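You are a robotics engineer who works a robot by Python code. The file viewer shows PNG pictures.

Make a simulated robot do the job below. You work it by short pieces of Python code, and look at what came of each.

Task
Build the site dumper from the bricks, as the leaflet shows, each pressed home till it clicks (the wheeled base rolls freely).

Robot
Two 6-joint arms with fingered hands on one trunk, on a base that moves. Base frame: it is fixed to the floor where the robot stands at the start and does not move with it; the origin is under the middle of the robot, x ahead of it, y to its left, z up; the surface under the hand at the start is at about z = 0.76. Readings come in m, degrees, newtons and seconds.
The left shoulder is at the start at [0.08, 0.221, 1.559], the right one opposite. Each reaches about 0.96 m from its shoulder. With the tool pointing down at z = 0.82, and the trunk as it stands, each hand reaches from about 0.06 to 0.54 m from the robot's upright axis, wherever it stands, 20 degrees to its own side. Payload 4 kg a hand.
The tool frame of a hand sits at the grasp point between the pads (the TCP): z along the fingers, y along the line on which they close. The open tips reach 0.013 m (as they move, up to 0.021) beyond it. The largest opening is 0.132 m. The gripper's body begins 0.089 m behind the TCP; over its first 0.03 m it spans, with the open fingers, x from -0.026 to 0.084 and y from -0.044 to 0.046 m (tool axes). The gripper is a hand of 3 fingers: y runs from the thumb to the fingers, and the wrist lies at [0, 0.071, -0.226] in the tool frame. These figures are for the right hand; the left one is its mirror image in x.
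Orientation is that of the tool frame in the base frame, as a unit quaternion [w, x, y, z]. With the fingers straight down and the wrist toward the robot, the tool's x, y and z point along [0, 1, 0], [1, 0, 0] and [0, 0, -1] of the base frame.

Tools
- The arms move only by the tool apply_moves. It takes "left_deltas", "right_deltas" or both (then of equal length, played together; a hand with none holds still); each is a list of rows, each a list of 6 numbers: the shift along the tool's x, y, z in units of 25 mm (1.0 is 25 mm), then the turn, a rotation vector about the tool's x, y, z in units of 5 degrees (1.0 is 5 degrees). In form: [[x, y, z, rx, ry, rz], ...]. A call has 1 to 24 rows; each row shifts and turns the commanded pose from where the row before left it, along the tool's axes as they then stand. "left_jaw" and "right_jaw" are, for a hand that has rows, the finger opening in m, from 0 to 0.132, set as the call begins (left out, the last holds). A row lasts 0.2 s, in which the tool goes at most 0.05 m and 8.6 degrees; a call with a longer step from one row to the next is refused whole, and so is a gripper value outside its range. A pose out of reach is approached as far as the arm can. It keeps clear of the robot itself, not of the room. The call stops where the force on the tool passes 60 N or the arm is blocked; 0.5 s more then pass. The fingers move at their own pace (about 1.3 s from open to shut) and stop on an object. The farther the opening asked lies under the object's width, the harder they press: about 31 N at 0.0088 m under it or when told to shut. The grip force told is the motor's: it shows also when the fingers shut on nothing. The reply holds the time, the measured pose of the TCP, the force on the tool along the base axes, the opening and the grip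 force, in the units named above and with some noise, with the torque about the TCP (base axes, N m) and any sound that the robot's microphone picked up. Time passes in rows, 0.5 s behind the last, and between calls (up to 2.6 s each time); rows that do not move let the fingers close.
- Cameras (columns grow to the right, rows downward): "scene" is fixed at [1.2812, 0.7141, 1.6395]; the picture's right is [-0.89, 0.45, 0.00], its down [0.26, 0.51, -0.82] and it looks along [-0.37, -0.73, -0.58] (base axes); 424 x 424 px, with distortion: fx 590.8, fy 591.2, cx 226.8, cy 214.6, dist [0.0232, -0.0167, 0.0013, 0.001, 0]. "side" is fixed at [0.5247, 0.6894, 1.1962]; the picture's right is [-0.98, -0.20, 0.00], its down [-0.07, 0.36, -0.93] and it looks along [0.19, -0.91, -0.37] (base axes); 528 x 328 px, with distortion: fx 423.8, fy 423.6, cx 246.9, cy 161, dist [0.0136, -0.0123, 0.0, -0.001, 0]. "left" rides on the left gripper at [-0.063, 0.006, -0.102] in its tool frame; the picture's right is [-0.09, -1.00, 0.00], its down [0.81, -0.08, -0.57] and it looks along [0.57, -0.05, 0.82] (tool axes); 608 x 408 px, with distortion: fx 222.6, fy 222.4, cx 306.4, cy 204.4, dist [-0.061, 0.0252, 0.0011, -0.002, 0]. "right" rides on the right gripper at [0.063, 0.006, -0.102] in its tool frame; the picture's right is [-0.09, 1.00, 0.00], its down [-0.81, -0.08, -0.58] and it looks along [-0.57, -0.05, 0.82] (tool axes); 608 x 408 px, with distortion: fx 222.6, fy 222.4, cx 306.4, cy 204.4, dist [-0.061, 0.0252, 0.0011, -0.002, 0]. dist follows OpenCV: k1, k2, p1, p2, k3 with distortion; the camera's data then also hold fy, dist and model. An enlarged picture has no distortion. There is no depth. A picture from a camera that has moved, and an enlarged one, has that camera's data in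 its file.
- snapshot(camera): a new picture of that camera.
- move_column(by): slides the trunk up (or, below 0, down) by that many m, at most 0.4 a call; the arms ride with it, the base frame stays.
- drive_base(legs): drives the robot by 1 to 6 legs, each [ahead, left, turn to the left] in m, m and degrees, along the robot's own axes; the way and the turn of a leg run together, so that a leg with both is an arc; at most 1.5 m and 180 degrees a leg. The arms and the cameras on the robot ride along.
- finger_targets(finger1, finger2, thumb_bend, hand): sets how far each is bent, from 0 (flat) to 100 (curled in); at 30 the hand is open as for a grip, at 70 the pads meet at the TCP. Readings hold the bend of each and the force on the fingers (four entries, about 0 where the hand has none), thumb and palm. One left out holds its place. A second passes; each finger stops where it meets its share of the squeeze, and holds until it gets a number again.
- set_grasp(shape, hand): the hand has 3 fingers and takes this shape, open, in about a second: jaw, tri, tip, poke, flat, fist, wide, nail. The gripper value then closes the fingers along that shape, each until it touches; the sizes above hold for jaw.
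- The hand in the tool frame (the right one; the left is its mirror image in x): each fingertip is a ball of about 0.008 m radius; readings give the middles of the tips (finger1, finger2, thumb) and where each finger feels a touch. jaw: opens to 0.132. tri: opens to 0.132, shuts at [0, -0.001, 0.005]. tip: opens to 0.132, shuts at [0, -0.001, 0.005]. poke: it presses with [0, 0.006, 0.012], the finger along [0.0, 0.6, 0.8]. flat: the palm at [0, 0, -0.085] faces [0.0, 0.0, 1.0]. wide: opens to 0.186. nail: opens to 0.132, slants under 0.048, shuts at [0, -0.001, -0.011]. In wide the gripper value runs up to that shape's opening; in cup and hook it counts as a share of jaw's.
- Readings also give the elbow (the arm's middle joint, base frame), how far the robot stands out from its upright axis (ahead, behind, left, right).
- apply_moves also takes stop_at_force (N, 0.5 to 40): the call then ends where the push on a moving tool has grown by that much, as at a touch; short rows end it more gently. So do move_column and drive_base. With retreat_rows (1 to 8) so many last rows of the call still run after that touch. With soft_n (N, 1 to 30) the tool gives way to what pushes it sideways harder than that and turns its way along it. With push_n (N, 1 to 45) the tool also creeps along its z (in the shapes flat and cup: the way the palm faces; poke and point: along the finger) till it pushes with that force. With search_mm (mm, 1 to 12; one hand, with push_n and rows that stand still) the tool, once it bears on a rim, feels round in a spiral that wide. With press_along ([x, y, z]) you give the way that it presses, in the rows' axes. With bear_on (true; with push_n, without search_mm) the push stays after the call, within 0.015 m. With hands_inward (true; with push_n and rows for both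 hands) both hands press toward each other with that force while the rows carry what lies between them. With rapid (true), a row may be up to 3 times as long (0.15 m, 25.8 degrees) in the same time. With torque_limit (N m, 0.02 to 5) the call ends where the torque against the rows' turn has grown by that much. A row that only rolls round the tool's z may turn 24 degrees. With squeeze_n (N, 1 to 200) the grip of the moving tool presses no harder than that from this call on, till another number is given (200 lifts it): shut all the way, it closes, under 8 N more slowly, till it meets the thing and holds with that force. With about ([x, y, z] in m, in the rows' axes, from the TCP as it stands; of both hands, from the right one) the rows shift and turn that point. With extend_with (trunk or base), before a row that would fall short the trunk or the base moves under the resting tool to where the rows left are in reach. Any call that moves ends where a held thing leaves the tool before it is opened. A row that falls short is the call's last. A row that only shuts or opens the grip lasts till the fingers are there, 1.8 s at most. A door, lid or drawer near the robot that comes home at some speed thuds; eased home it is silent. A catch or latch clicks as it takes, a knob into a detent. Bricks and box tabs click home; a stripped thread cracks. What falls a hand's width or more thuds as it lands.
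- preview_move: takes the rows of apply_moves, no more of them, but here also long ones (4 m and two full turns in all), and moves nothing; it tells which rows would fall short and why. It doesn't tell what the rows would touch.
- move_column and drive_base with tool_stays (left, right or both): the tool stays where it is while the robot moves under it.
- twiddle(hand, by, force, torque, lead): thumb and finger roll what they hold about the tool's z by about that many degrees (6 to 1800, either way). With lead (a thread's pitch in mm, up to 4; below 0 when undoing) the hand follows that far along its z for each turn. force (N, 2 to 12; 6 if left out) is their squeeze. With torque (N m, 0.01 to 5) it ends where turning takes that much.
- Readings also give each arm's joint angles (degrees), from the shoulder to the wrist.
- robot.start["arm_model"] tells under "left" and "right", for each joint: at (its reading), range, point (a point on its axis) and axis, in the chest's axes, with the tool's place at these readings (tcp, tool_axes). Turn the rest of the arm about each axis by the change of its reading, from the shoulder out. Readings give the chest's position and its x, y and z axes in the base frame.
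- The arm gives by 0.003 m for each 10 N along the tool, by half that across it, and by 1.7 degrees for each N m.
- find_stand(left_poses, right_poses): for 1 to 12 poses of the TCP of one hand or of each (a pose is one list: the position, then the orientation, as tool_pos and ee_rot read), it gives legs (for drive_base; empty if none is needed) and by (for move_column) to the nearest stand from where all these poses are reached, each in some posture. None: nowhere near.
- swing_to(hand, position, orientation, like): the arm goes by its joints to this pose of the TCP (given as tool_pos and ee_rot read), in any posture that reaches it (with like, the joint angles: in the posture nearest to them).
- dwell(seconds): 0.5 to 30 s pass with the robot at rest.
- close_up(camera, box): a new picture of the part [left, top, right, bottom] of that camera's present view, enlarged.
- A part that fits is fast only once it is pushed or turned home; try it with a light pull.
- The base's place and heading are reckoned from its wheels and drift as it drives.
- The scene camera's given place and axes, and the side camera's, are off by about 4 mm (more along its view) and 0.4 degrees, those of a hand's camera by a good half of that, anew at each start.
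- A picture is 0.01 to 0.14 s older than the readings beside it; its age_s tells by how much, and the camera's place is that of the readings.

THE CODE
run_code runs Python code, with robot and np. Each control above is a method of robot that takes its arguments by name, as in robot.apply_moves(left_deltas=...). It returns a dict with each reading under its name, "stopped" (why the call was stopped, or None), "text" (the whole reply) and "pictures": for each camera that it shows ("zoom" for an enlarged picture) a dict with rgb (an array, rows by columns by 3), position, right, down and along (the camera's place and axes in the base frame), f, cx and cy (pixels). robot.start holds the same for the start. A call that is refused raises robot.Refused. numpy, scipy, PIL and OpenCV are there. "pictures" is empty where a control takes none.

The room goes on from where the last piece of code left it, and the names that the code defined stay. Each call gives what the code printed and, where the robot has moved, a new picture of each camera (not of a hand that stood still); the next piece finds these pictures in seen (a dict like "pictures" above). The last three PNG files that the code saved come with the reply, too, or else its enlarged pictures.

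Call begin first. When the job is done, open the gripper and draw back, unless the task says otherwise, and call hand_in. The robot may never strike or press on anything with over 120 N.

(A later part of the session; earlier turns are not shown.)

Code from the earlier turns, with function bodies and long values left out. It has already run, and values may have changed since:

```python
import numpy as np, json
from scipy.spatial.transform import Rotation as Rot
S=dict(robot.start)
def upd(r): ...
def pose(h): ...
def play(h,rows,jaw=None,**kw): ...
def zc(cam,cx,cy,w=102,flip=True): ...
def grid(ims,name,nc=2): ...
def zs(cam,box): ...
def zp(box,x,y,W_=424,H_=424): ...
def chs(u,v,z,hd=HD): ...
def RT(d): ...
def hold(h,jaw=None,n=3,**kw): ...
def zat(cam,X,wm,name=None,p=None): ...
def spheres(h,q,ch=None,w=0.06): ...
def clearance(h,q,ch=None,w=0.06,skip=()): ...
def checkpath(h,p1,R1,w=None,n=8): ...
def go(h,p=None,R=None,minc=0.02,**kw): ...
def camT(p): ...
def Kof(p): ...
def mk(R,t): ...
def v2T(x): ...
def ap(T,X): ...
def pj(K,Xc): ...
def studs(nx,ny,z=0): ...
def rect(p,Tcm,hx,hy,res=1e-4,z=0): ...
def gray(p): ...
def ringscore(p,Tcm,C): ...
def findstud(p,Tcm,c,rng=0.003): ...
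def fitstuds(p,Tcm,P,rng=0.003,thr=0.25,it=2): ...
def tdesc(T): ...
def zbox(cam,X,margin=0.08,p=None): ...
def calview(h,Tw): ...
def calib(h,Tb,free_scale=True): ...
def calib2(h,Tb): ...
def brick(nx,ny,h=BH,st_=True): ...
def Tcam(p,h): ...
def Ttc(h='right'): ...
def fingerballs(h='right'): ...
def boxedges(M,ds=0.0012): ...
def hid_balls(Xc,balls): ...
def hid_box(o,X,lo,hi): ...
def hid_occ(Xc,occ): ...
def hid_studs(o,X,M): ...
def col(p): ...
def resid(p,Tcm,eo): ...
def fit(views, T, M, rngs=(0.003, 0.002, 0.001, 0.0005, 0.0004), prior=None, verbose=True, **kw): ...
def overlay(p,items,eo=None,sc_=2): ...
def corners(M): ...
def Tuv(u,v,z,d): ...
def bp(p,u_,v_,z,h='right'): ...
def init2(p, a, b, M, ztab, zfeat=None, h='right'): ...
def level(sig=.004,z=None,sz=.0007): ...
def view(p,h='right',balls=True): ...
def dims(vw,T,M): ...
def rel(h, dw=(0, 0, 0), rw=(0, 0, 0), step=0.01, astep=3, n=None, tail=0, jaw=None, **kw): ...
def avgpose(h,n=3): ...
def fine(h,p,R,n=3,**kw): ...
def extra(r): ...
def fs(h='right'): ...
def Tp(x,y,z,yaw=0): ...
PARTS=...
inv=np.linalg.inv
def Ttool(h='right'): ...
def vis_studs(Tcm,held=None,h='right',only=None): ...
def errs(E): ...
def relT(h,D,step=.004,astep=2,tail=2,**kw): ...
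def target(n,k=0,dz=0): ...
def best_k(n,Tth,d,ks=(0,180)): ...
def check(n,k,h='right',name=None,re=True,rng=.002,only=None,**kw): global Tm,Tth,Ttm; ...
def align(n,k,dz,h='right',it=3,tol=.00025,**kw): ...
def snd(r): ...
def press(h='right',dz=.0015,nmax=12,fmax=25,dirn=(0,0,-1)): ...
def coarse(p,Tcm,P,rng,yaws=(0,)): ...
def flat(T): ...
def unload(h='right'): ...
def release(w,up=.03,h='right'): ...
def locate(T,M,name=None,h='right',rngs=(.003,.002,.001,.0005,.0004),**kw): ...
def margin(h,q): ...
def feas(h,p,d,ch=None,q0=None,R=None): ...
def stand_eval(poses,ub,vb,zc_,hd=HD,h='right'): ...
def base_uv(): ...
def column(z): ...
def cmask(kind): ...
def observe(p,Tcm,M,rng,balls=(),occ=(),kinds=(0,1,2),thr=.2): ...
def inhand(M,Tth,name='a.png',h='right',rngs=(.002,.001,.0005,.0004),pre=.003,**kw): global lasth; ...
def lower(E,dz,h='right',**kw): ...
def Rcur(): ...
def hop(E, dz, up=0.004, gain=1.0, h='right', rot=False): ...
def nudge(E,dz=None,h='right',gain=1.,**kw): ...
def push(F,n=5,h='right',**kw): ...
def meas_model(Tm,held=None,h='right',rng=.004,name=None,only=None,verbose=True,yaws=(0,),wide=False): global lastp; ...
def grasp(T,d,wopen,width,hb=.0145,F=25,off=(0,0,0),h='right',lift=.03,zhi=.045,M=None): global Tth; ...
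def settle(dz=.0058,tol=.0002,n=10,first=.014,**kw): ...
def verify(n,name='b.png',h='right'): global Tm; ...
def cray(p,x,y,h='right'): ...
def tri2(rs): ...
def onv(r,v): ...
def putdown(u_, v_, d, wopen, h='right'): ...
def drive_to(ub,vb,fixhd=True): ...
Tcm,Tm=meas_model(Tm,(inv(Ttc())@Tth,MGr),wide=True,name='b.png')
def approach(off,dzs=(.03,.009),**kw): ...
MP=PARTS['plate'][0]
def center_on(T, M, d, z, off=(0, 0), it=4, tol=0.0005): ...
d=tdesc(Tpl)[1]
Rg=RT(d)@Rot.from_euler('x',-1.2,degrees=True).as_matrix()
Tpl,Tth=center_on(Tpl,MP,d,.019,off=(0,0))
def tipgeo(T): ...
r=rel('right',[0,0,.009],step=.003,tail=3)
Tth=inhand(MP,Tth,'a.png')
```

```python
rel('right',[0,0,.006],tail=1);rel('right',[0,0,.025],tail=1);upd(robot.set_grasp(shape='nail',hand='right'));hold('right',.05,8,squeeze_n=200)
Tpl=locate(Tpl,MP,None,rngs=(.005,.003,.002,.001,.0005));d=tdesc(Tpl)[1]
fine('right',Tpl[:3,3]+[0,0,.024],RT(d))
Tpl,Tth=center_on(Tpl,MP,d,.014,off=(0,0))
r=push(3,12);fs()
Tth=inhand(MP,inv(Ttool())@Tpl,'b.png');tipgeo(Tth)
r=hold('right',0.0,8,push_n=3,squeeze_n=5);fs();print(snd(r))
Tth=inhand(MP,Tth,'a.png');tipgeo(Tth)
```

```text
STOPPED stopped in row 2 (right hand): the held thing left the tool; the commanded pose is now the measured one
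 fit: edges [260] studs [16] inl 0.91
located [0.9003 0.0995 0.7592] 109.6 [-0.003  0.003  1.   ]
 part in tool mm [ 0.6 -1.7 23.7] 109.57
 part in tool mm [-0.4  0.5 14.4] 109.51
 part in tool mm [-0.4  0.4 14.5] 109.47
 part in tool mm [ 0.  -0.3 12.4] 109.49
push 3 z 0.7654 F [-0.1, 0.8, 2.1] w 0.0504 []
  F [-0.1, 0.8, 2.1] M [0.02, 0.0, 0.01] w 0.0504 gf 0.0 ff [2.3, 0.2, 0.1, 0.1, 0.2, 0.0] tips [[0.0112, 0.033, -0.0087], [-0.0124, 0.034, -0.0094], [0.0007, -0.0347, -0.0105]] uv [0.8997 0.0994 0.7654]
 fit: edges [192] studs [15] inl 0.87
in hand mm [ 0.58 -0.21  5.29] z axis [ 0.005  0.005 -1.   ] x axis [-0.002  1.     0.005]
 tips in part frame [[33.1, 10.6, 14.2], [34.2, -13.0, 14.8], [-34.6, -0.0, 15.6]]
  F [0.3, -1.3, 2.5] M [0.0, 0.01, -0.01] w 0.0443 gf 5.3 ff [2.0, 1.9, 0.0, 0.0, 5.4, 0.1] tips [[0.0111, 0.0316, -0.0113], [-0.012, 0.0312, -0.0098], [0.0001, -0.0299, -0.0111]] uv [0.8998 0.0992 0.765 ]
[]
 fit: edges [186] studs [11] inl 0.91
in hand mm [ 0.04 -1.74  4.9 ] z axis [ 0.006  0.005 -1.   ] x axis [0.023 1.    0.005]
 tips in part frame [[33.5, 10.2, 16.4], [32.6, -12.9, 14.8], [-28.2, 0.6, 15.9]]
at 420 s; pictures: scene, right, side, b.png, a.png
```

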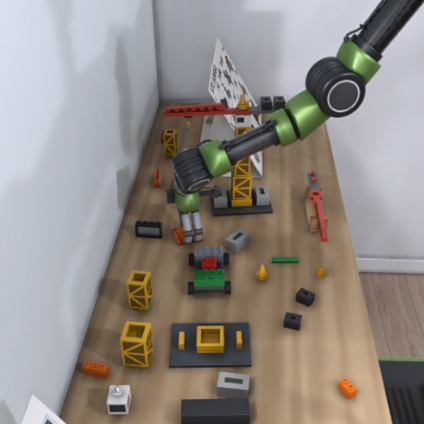

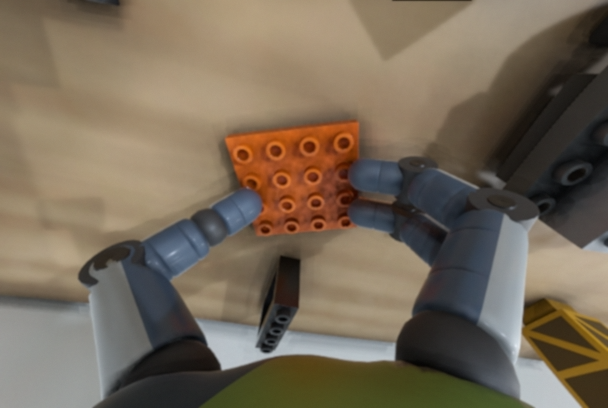

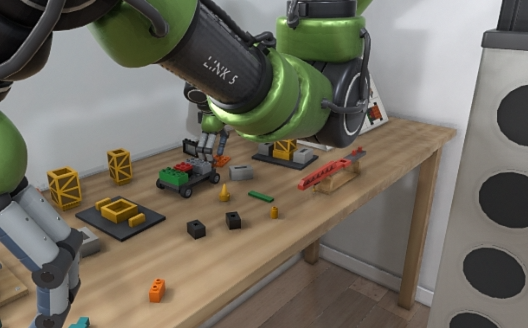

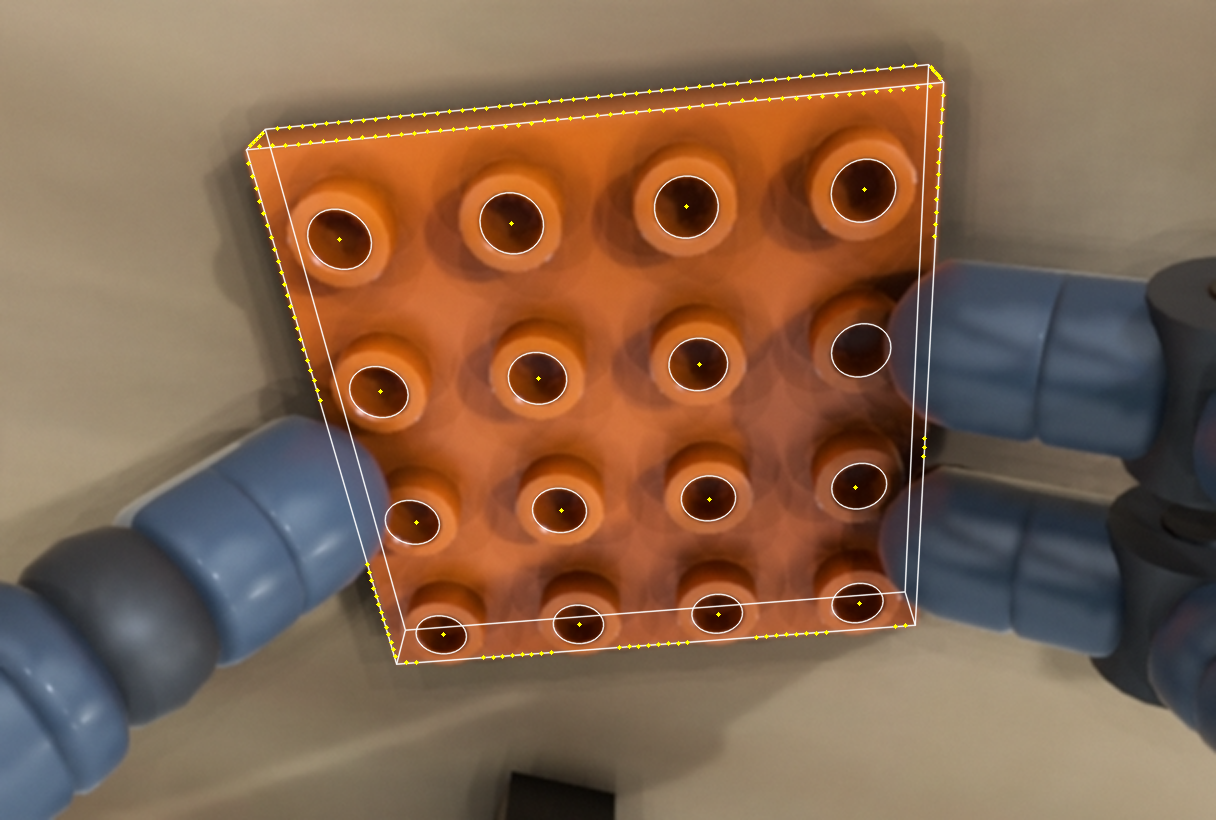

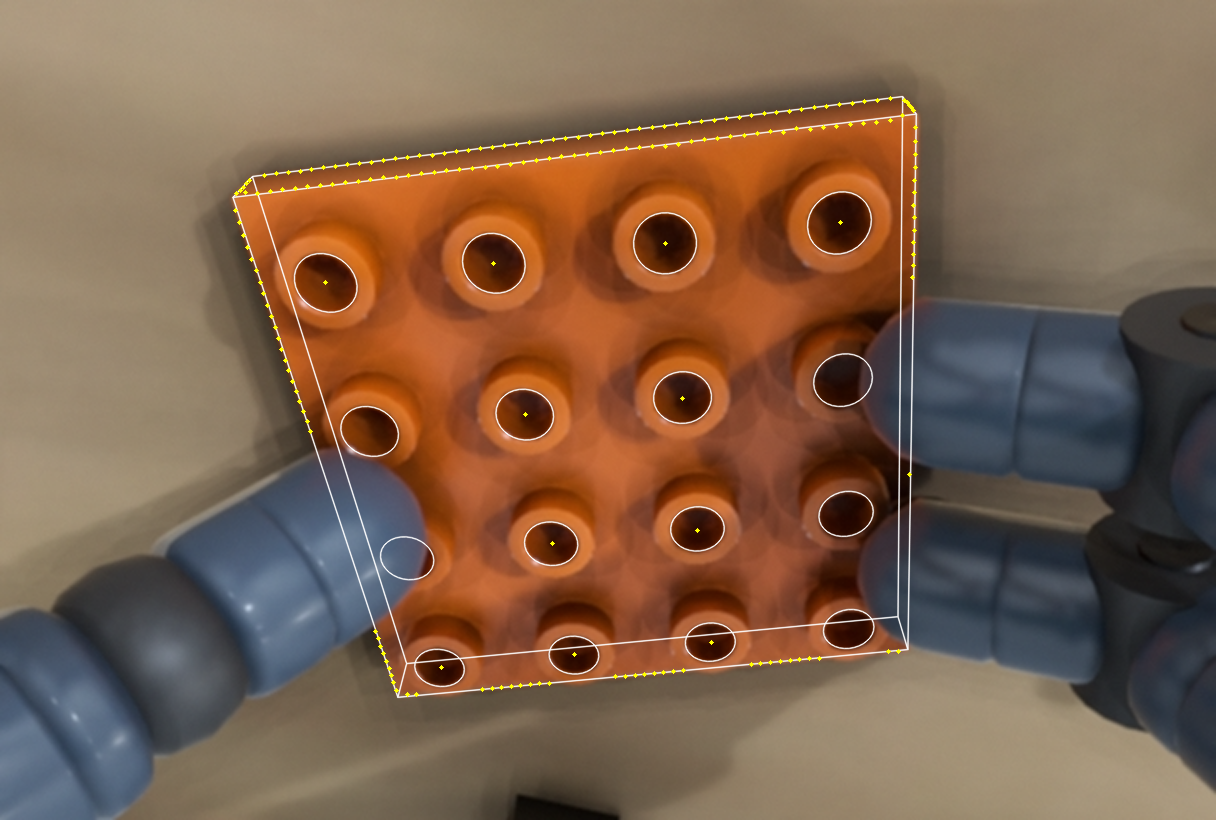

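```python
r=rel('right',[0,0,.008],step=.004,tail=3);fs();print(snd(r))
Tth=inhand(MP,Tth,'a.png');tipgeo(Tth);print(tdesc(Ttool()@Tth))
```

```text
F [-0.1, -0.3, -1.0] M [-0.03, 0.02, 0.01] w 0.0441 gf 4.9 ff [1.7, 2.4, 0.0, 0.0, 4.9, 0.0] tips [[0.0117, 0.0299, -0.0108], [-0.012, 0.0312, -0.0098], [0.0001, -0.0299, -0.0111]] uv [0.8984 0.1004 0.7718]
[]
 fit: edges [185] studs [11] inl 0.93
in hand mm [ 0.04 -1.72  5.17] z axis [ 0.009  0.005 -1.   ] x axis [0.024 1.    0.005]
 tips in part frame [[31.8, 10.8, 16.2], [32.5, -13.0, 15.0], [-28.3, 0.6, 16.1]]
(array([0.899 , 0.0988, 0.7666]), np.float64(111.12), array([-0.009,  0.01 ,  1.   ]))
at 421 s; pictures: scene, right, side, a.png
```

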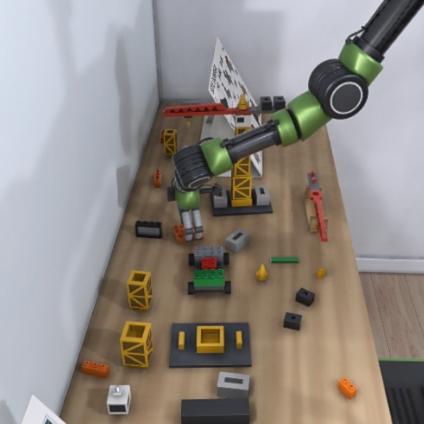

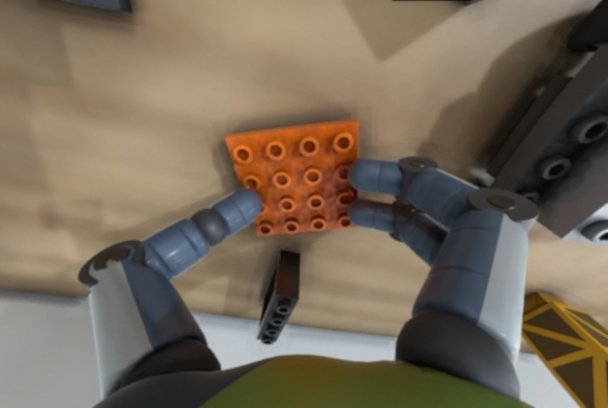

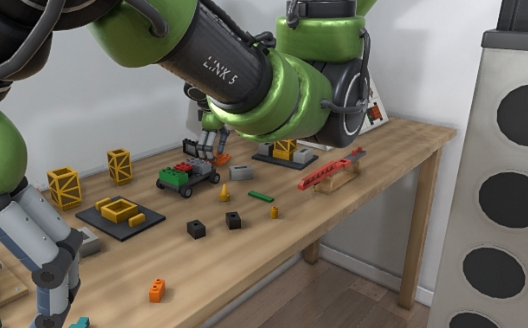

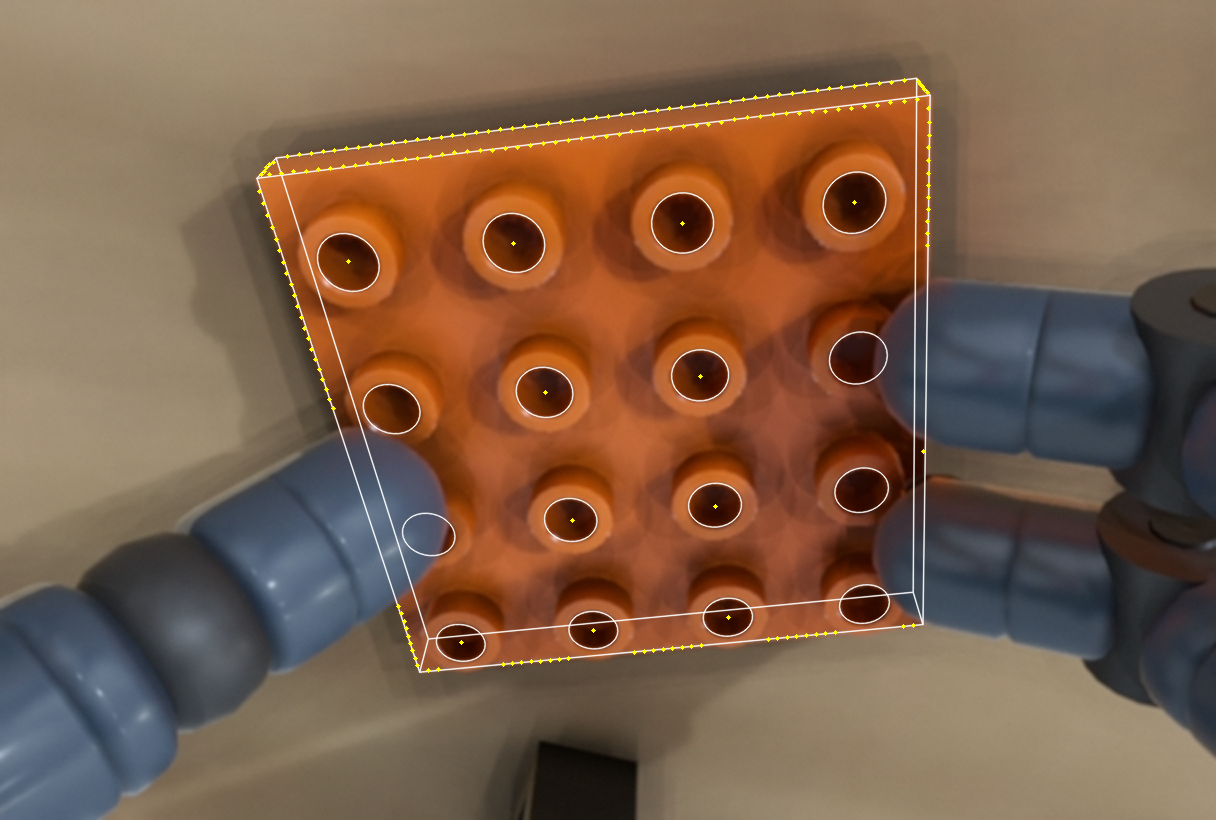

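```python
hold('right',None,15);Tth=inhand(MP,Tth,None)
assert Tth[2,3]<.006
rel('right',[0,0,.07],step=.006,tail=1)
cur='plate';k=best_k(cur,Tth,182,(0,90,180,270));print(k)
Tt=Tm@Tp(3,0,0)@target(cur,k,.03)@inv(Tth);go('right',Tt[:3,3],Tt[:3,:3],step=.008,astep=4);print(S['right_joint angles']);hold('right',None,2);fs()
Tth=inhand(MP,Tth,'a.png')
Tcm,Tm=meas_model(Tm,(inv(Ttc())@Tth,MP),wide=True,name='b.png')
```

```text
fit: edges [192] studs [12] inl 0.93
in hand mm [-0.38 -1.55  5.18] z axis [ 0.053  0.015 -0.998] x axis [0.023 1.    0.016]
270
right t 431.5 p [ 0.838  -0.2217  0.8484] z [-0.041 -0.04  -0.998] yaw_y 153.06 F [0.2, 0.1, 0.9] w 0.0445 gf 5.0 stop None
[-25.4, 9.4, 0.0, 83.3, -19.9, -58.3, -152.3]
  F [-0.2, 0.5, 0.6] M [-0.03, 0.0, 0.06] w 0.0445 gf 5.3 ff [1.2, 2.9, 0.1, 0.1, 5.1, 0.0] tips [[0.0113, 0.0306, -0.0099], [-0.0116, 0.0309, -0.0103], [0.0001, -0.0304, -0.0131]] uv [0.838  0.2195 0.8483]
 fit: edges [190] studs [12] inl 0.86
in hand mm [-0.39 -1.38  4.91] z axis [ 0.069 -0.008 -0.998] x axis [ 0.026  1.    -0.006]
 wide search: shift mm [ 0. -2.  0.] yaw -1.5 score 1.62 vs 1.04
 model: studs 8 / 8 err 0.13 0.23 [0.8387 0.2528 0.7923] -85.9 [0.001 0.002 1.   ]
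at 432 s; pictures: scene, right, side, a.png, b.png
```

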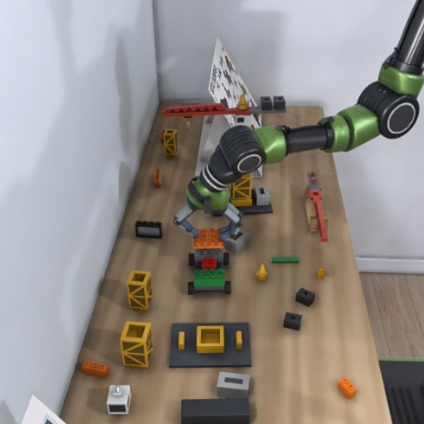

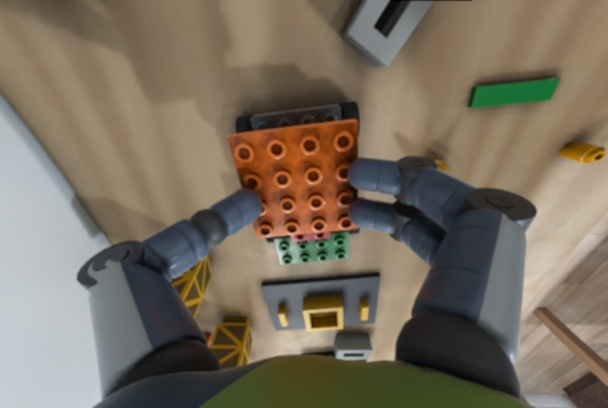

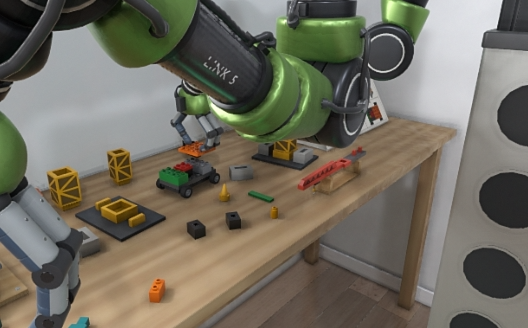

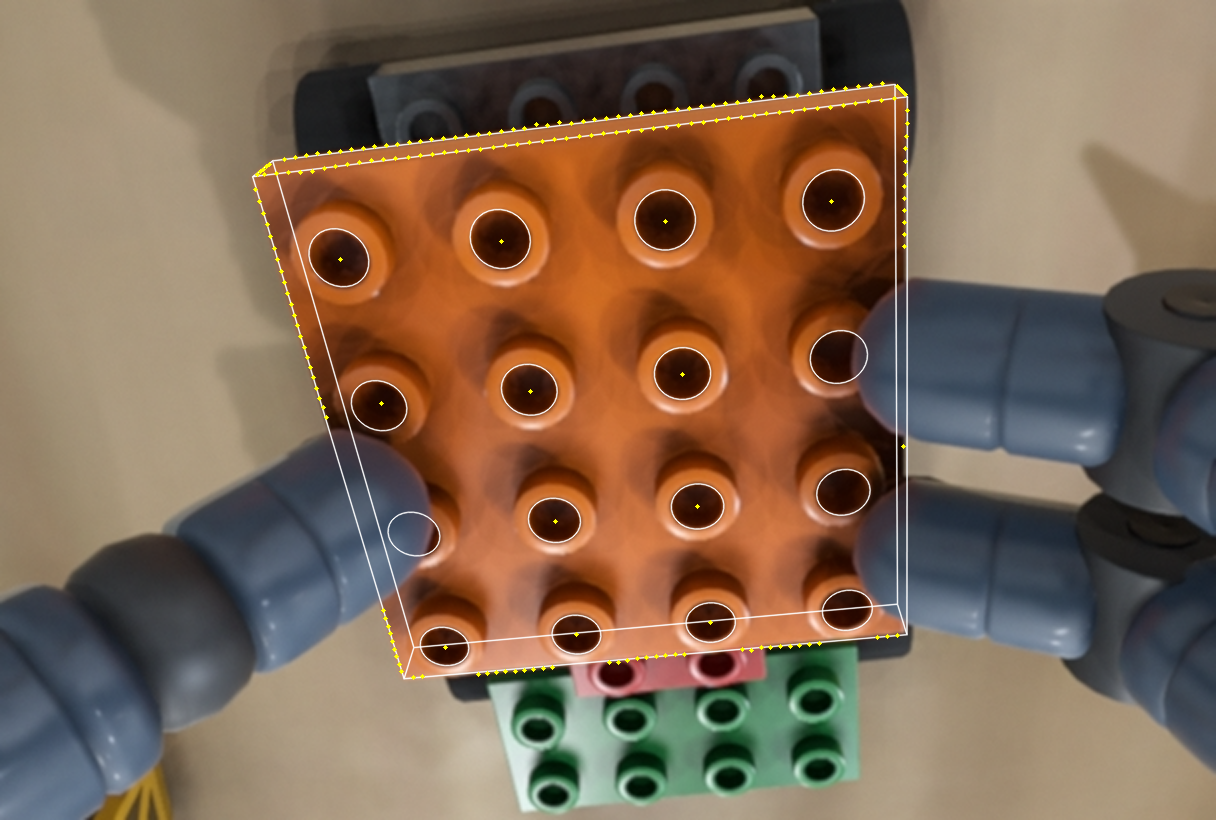

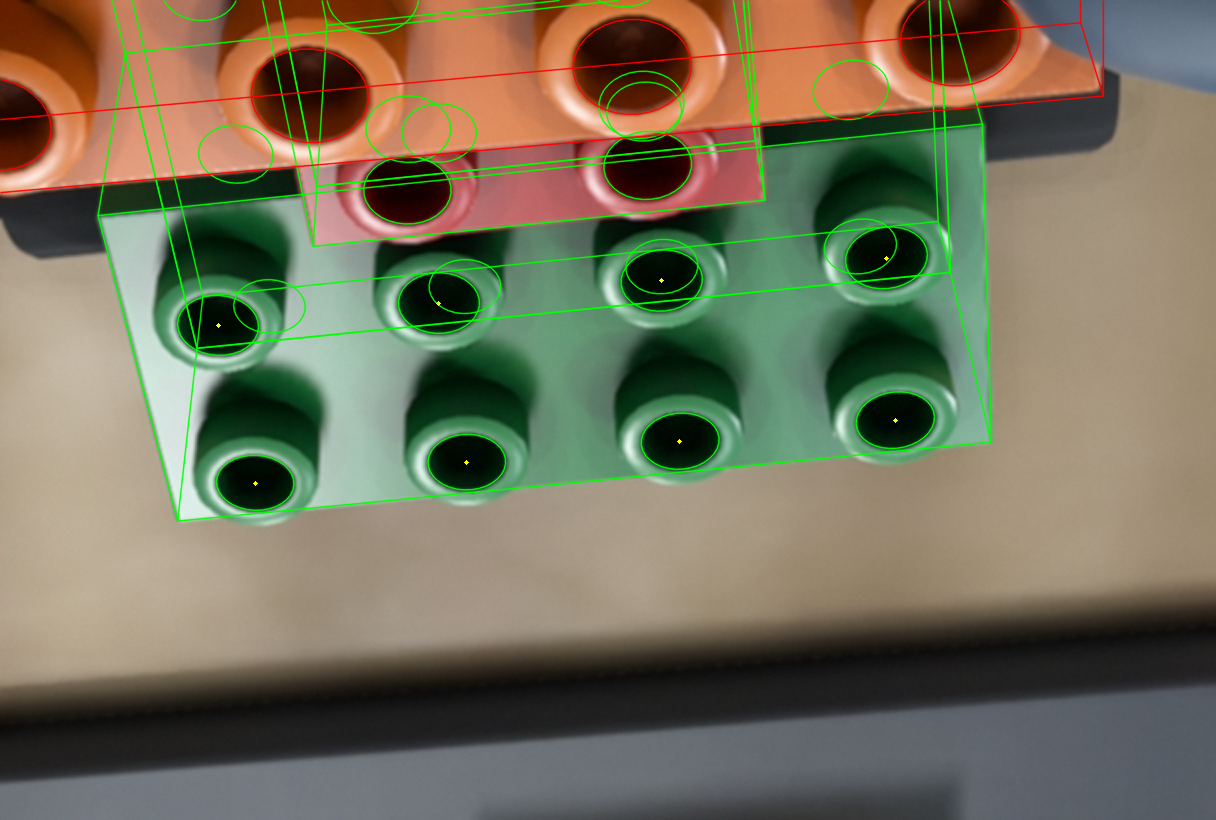

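```python
E=approach((2.5,0,0),dzs=(.016,.009));fs()
relT('right',Ttm@Tp(.6,0,0)@target(cur,k,.0065)@inv(Tth),step=.002)
E=settle(first=0,n=6);E=check(cur,k,name='b.png');fs()
```

```text
model: studs 8 / 8 err 0.13 0.22 [0.8386 0.2528 0.7923] -85.91 [0.    0.002 1.   ] 
 brick vs seat: pos mm [ 0.31  0.94 31.57] rot deg [-0.97 -1.37 -0.1 ]
 fit: edges [190] studs [12] inl 0.91
in hand mm [-0.31 -1.34  4.75] z axis [ 0.066 -0.005 -0.998] x axis [ 0.023  1.    -0.003]
 model: studs 10 / 10 err 0.15 0.29 [0.8382 0.2536 0.7918] -85.81 [0.003 0.001 1.   ] 
 brick vs seat: pos mm [ 0.3   2.12 15.81] rot deg [ 0.19  0.21 -0.32]
 fit: edges [187] studs [12] inl 0.91
in hand mm [-0.33 -1.33  4.75] z axis [ 0.067 -0.004 -0.998] x axis [ 0.022  1.    -0.002]
 model: studs 12 / 13 err 0.23 0.36 [0.8377 0.253  0.7929] -85.78 [ 0.004 -0.001  1.   ] 
 brick vs seat: pos mm [0.   3.84 8.85] rot deg [0.17 0.18 0.12]
  F [0.1, 0.5, 0.0] M [-0.01, 0.01, -0.03] w 0.0445 gf 5.2 ff [1.3, 2.9, 0.0, 0.0, 5.2, 0.0] tips [[0.0113, 0.0306, -0.0099], [-0.0116, 0.0309, -0.0103], [0.0001, -0.0304, -0.0131]] uv [0.8384 0.2171 0.8259]
 model: studs 12 / 12 err 0.2 0.34 [0.8393 0.2531 0.7921] -85.83 [0.003 0.001 1.   ] 
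 brick vs seat: pos mm [-0.05  1.42  6.5 ] rot deg [-0.31  0.14  0.19]
 model: studs 12 / 12 err 0.23 0.37 [0.8374 0.2535 0.792 ] -85.83 [0.003 0.    1.   ] 
 brick vs seat: pos mm [ 0.11 -0.29  6.75] rot deg [-0.34  0.18  0.16]
 model: studs 12 / 12 err 0.2 0.36 [0.8387 0.2534 0.7925] -85.77 [0.002 0.001 1.   ] 
 brick vs seat: pos mm [-0.66  0.16  5.03] rot deg [-0.3   0.1   0.17]
 model: studs 12 / 12 err 0.25 0.37 [0.8377 0.2533 0.7928] -85.78 [ 0.002 -0.     1.   ] 
 brick vs seat: pos mm [1.07 0.48 6.07] rot deg [-0.33  0.18  0.16]
 model: studs 12 / 12 err 0.18 0.44 [0.8387 0.2535 0.7919] -85.86 [ 0.003 -0.     1.   ] 
 brick vs seat: pos mm [ 0.27 -0.04  6.02] rot deg [-0.28  0.15  0.16]
 model: studs 12 / 12 err 0.18 0.34 [0.8382 0.2537 0.7915] -85.85 [0.003 0.002 1.   ] 
 brick vs seat: pos mm [-0.6   0.27  5.2 ] rot deg [-0.33  0.12  0.16]
 model: studs 12 / 12 err 0.13 0.43 [0.8382 0.2537 0.7915] -85.85 [0.002 0.001 1.   ] 
 brick vs seat: pos mm [-0.62  0.26  5.32] rot deg [-0.29  0.11  0.16]
 fit: edges [188] studs [12] inl 0.88
in hand mm [-0.27 -1.37  4.71] z axis [ 0.067 -0.009 -0.998] x axis [ 0.023  1.    -0.008]
 model: studs 12 / 12 err 0.2 0.43 [0.8382 0.2537 0.7915] -85.85 [0.003 0.001 1.   ] 
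 brick vs seat: pos mm [-0.65  0.31  5.35] rot deg [-0.32 -0.19  0.17]
  F [0.7, 0.2, -1.2] M [0.02, 0.04, 0.0] w 0.0445 gf 4.8 ff [1.2, 2.9, 0.0, 0.0, 5.1, 0.0] tips [[0.0113, 0.0306, -0.0099], [-0.0116, 0.0309, -0.0103], [0.0001, -0.0304, -0.0131]] uv [0.84   0.221  0.8213]
at 440 s; pictures: scene, right, side, a.png, b.png
```

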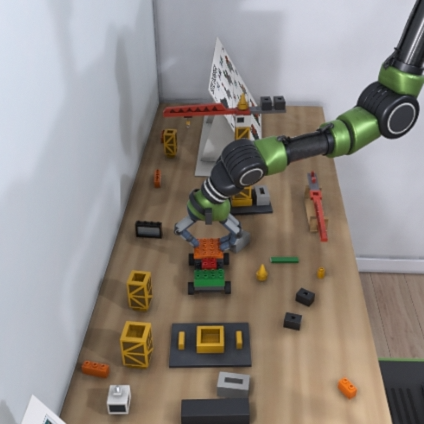

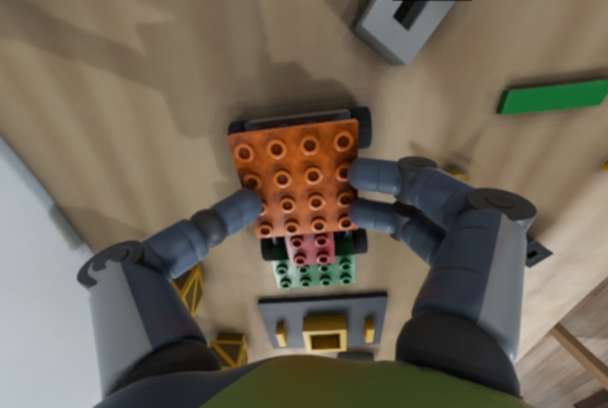

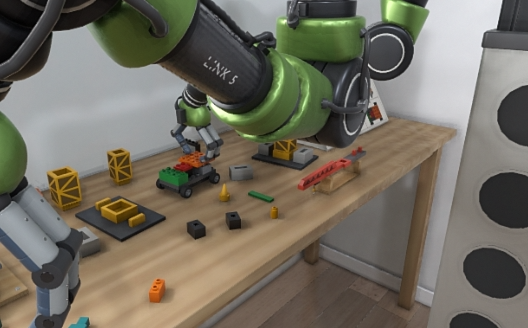

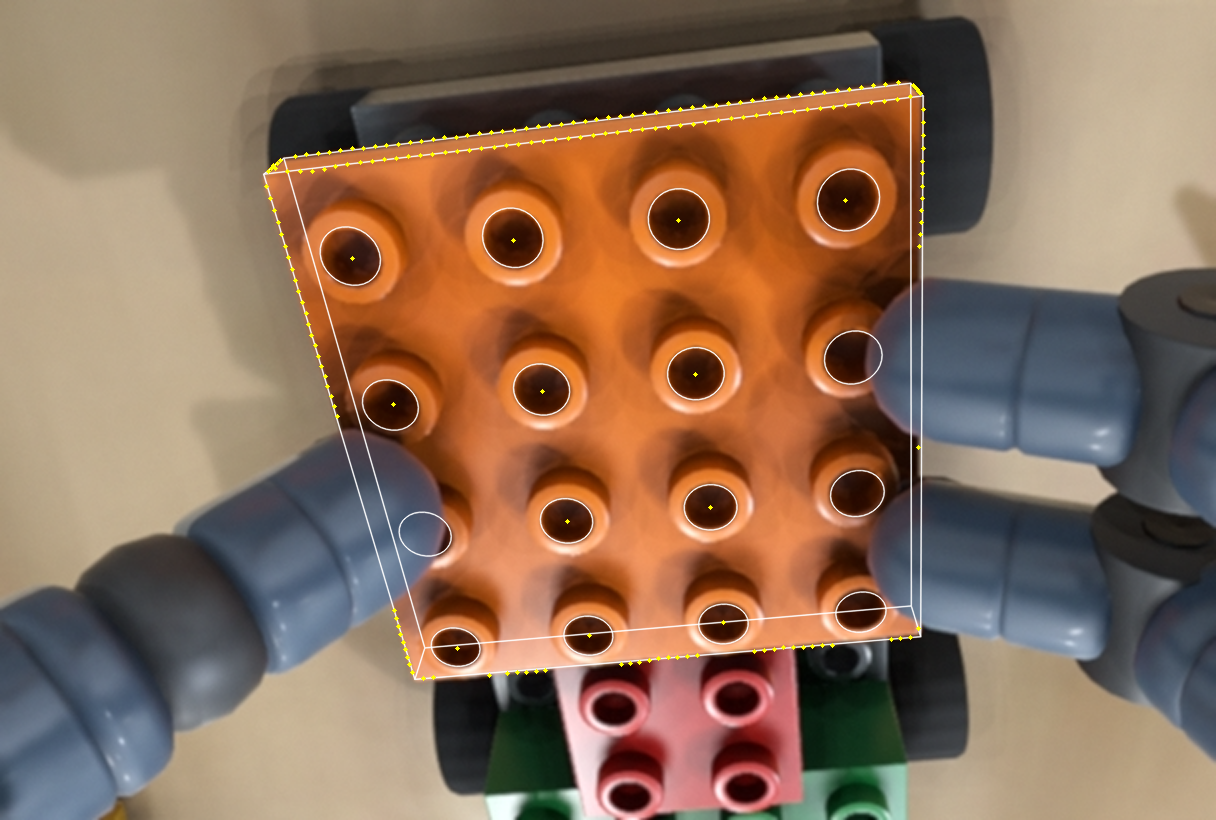

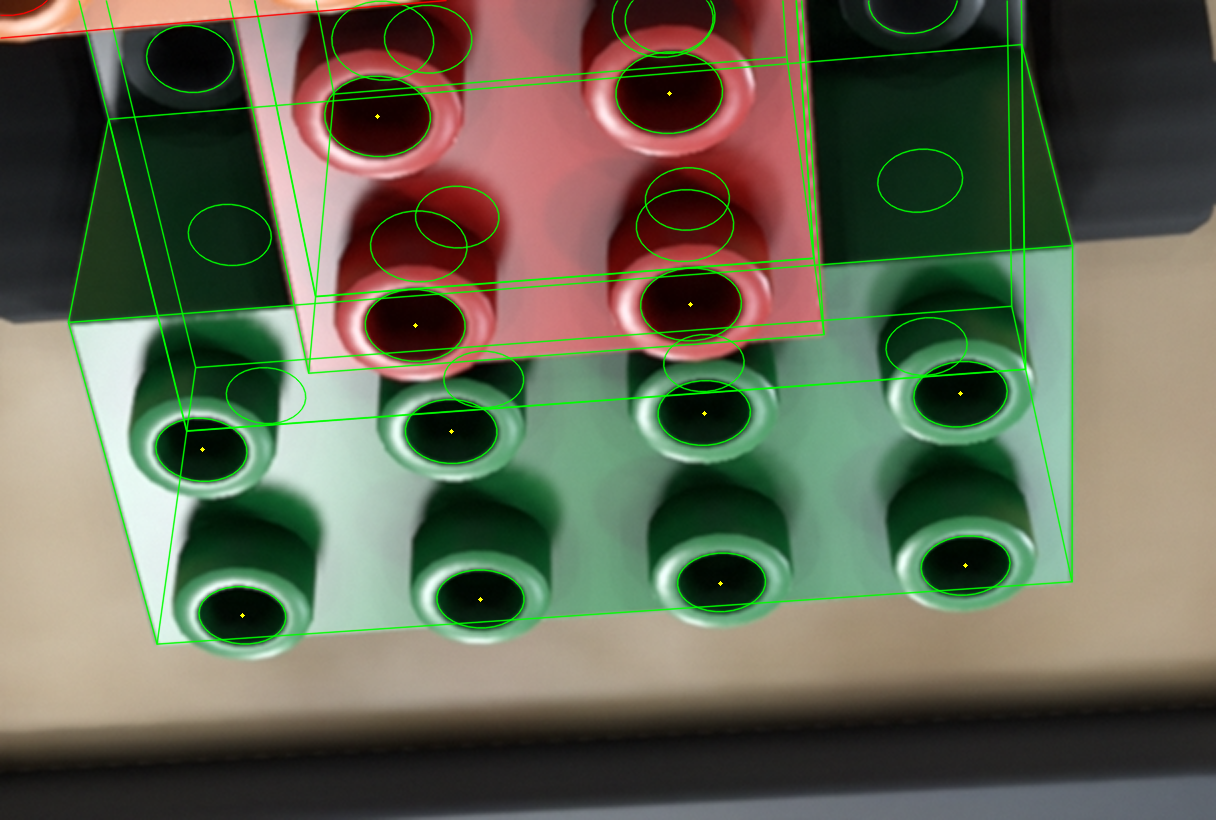

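```python
def finesettle(dz=.0056,tol=.00025,n=16,goal=(0,0),**kw):
    E=check(cur,k,re=False,**kw);g=np.r_[goal,dz]
    for i in range(n):
        e=E[:3,3]-g
        if np.linalg.norm(e[:2])<tol and -.0012<e[2]<.0012: return E,True
        gain=1. if np.linalg.norm(e)>.0015 else .5
        rel('right',Rcur()@(-e*gain),n=1,tail=2);E=check(cur,k,re=False,**kw)
    return E,False
def check(n,k,h='right',name=None,re=True,rng=.002,only=None,**kw):
    global Tth,Tm,Ttm
    M=PARTS[n][0]
    if re: Tth=inhand(M,Tth,name='a.png' if name else None,h=h,**kw)
    Tcm,Tm=meas_model(Tm,(inv(Ttc(h))@Tth,M),h,rng,name,only,verbose=re)
    Ttm=Ttc(h)@Tcm;E=inv(Ttm@target(n,k))@Tth
    print(' brick vs seat:',errs(E));return E
E,ok=finesettle()
if ok:
    r=push(3,6);E=check(cur,k,name='b.png');fs()
```

```text
brick vs seat: pos mm [-0.67  0.28  5.32] rot deg [-0.31 -0.2   0.19]
 brick vs seat: pos mm [-0.5   0.03  5.7 ] rot deg [-0.3  -0.18  0.16]
 brick vs seat: pos mm [-0.57 -0.03  5.65] rot deg [-0.34 -0.17  0.17]
 brick vs seat: pos mm [ 0.48 -0.08  4.97] rot deg [-0.37 -0.15  0.13]
 brick vs seat: pos mm [0.54 0.06 5.02] rot deg [-0.3  -0.21  0.18]
 brick vs seat: pos mm [-0.23  0.35  5.18] rot deg [-0.32 -0.18  0.16]
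 brick vs seat: pos mm [-0.23  0.27  6.63] rot deg [-0.31 -0.19  0.19]
 brick vs seat: pos mm [-0.07 -0.08  6.82] rot deg [-0.34 -0.2   0.17]
 brick vs seat: pos mm [1.04 0.4  6.45] rot deg [-0.32 -0.15  0.16]
 brick vs seat: pos mm [1.13 0.77 5.7 ] rot deg [-0.33 -0.19  0.18]
 brick vs seat: pos mm [-0.03  0.32  4.87] rot deg [-0.32 -0.2  -0.04]
 brick vs seat: pos mm [-0.04  0.63  5.38] rot deg [-0.3  -0.16 -0.1 ]
 brick vs seat: pos mm [0.2  0.86 5.73] rot deg [-0.31 -0.17 -0.09]
 brick vs seat: pos mm [ 0.37 -0.14  5.93] rot deg [-0.33 -0.17 -0.14]
 brick vs seat: pos mm [ 0.28 -0.13  6.  ] rot deg [-0.32 -0.16 -0.11]
 brick vs seat: pos mm [ 0.28 -0.12  5.97] rot deg [-0.33 -0.18 -0.1 ]
 brick vs seat: pos mm [-0.38  0.21  5.18] rot deg [-0.33 -0.2  -0.11]
at 451 s; pictures: scene, side, 844_zoom.png, 847_zoom.png, 850_zoom.png
```

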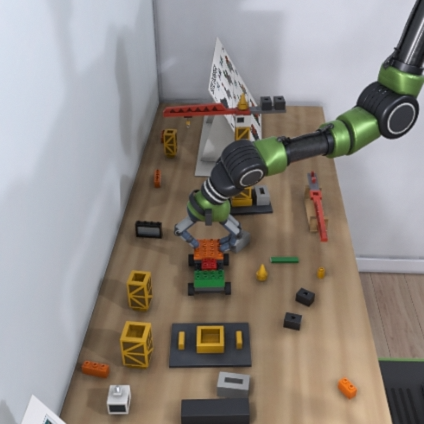

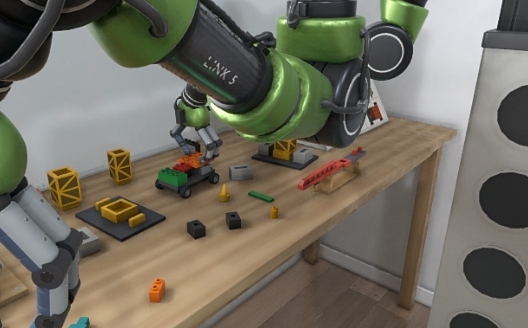

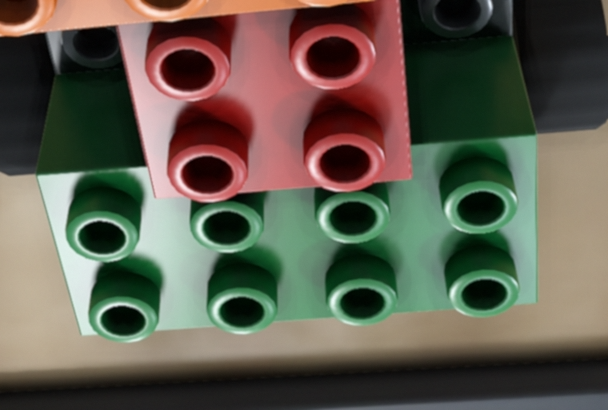

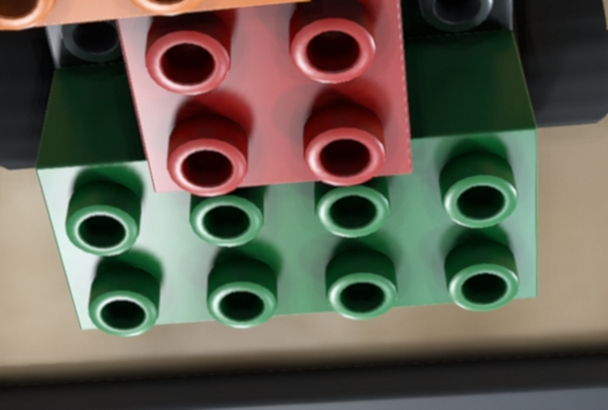

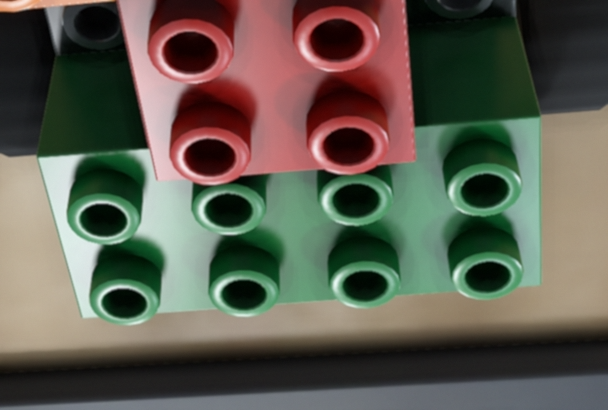

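```python
r=push(3,8);E=check(cur,k,name='b.png');fs()
```

```text
push 3 z 0.8201 F [-0.7, -0.1, 2.6] w 0.0438 []
 fit: edges [186] studs [12] inl 0.9
in hand mm [-0.17 -1.38  4.56] z axis [ 0.063 -0.015 -0.998] x axis [ 0.025  1.    -0.014]
 model: studs 12 / 12 err 0.2 0.4 [0.8387 0.2558 0.7913] -85.52 [0.004 0.002 1.   ] 
 brick vs seat: pos mm [-0.63  0.31  4.75] rot deg [-0.07 -0.69 -0.05]
  F [-0.7, -0.1, 2.6] M [-0.02, 0.02, -0.01] w 0.0438 gf 5.6 ff [3.1, 3.6, 0.1, 0.1, 6.0, 0.1] tips [[0.0125, 0.0294, -0.0105], [-0.012, 0.0311, -0.0111], [-0.0003, -0.0301, -0.0126]] uv [0.8399 0.224  0.8201]
at 453 s; pictures: scene, side, a.png, b.png
```

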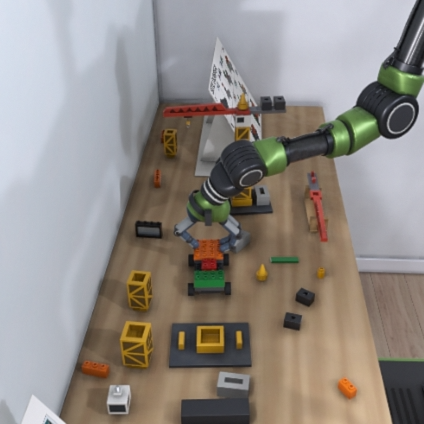

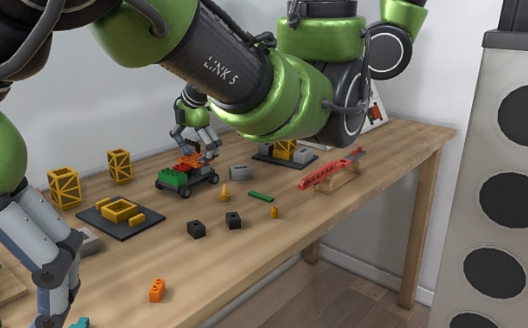

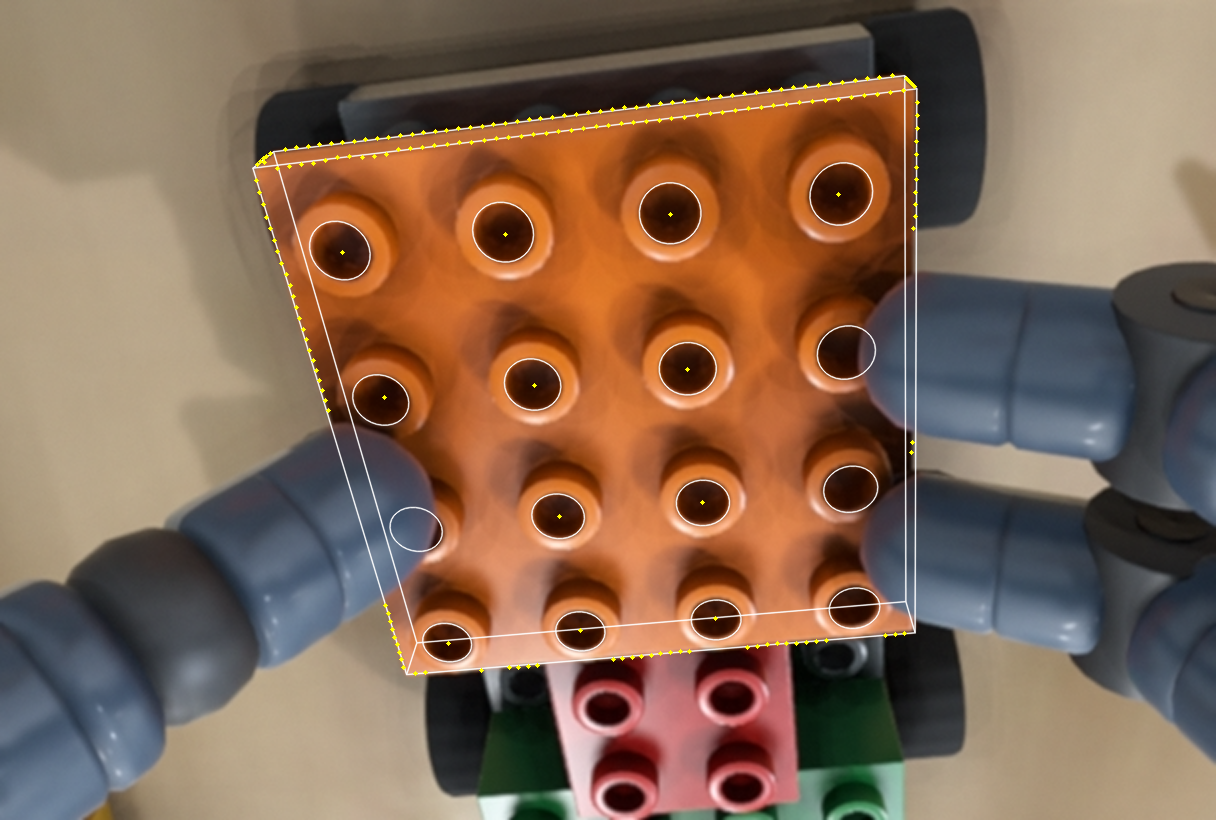

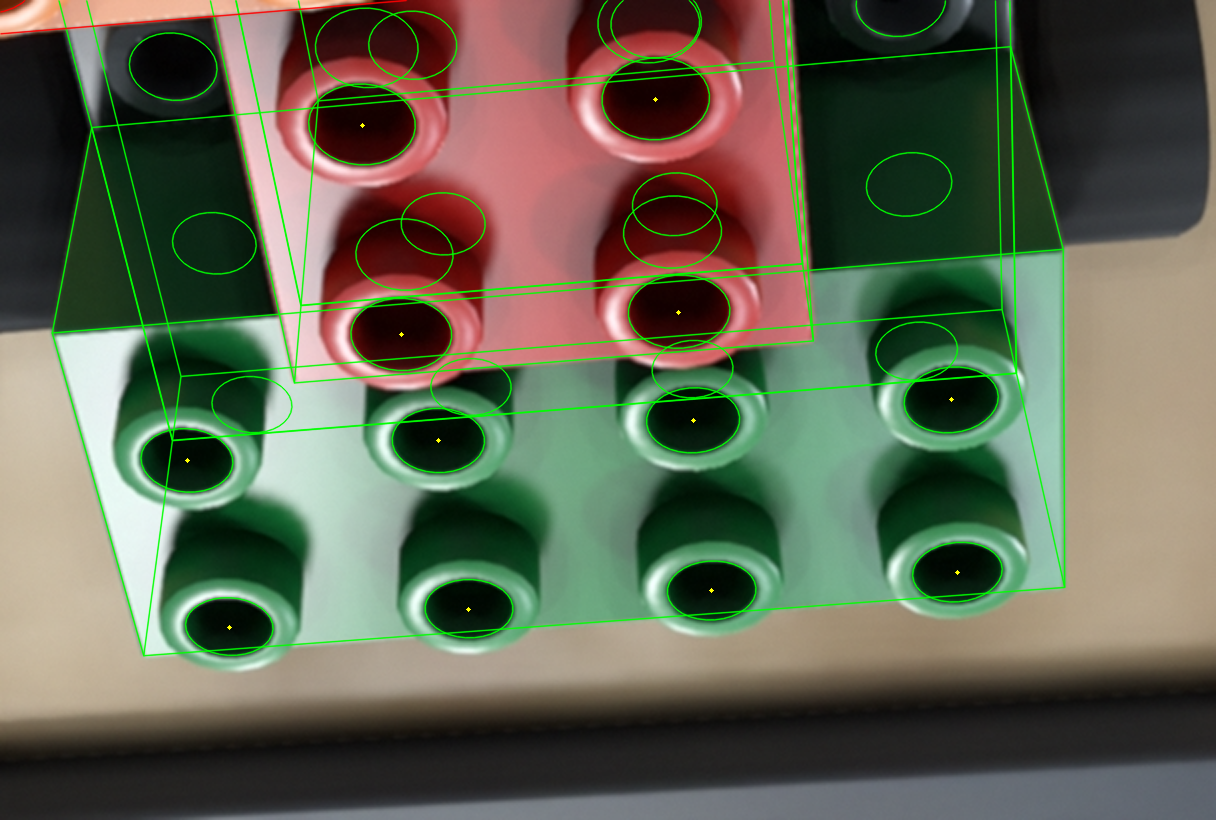

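```python
def slide(dx,dy,F=2,n=4):
    R=pose('right')[1];c=R.T@(Rcur()@np.array([dx,dy,0]))/n/.025;d=R.T@np.array([0,0,-1.])
    r=play('right',[[float(x) for x in c]+[0,0,0]]*n+[[0]*6]*3,push_n=F,press_along=[float(x) for x in d]);print('slide',S['right_contact_force'],snd(r));return r
for i in range(4):
    slide(-E[0,3],-E[1,3]);E=check(cur,k)
    if E[2,3]<.0041: break
fs()
```

```text
slide [1.8, -0.7, 1.2] []
 fit: edges [187] studs [13] inl 0.9
in hand mm [-0.05 -1.51  4.73] z axis [ 0.064 -0.009 -0.998] x axis [ 0.027  1.    -0.008]
 model: studs 12 / 12 err 0.12 0.37 [0.8382 0.2573 0.792 ] -85.42 [0.002 0.001 1.   ] 
 brick vs seat: pos mm [0.26 0.55 4.35] rot deg [-0.05 -0.33 -0.03]
slide [1.5, 0.3, 1.0] []
 fit: edges [187] studs [13] inl 0.86
in hand mm [-0.08 -1.52  4.73] z axis [ 0.063 -0.009 -0.998] x axis [ 0.027  1.    -0.008]
 model: studs 12 / 12 err 0.19 0.44 [0.8383 0.257  0.7919] -85.42 [0.002 0.001 1.   ] 
 brick vs seat: pos mm [0.28 0.49 4.23] rot deg [-0.08 -0.32 -0.03]
slide [-0.9, 0.5, 2.8] []
 fit: edges [185] studs [11] inl 0.89
in hand mm [-0.03 -1.31  4.59] z axis [ 0.061 -0.009 -0.998] x axis [ 0.027  1.    -0.007]
 model: studs 12 / 12 err 0.18 0.41 [0.8382 0.2575 0.7919] -85.42 [0.002 0.001 1.   ] 
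 brick vs seat: pos mm [0.29 0.53 4.31] rot deg [ 0.08 -0.38 -0.01]
slide [-2.0, 1.6, 2.2] []
 fit: edges [186] studs [11] inl 0.89
in hand mm [-0.05 -1.29  4.64] z axis [ 0.061 -0.009 -0.998] x axis [ 0.028  1.    -0.007]
 model: studs 12 / 13 err 0.13 0.39 [0.8396 0.2578 0.7909] -85.3 [ 0.002 -0.001  1.   ] 
 brick vs seat: pos mm [0.25 0.54 4.36] rot deg [ 0.14 -0.37 -0.01]
  F [-2.0, 1.6, 2.2] M [0.05, 0.04, 0.02] w 0.0439 gf 4.7 ff [2.6, 3.3, 0.0, 0.1, 4.9, 0.0] tips [[0.0113, 0.0312, -0.0096], [-0.0117, 0.0314, -0.0098], [0.001, -0.03, -0.0125]] uv [0.8395 0.2251 0.8221]
at 459 s; pictures: scene, side, 872_zoom.png, 875_zoom.png, 877_zoom.png
```

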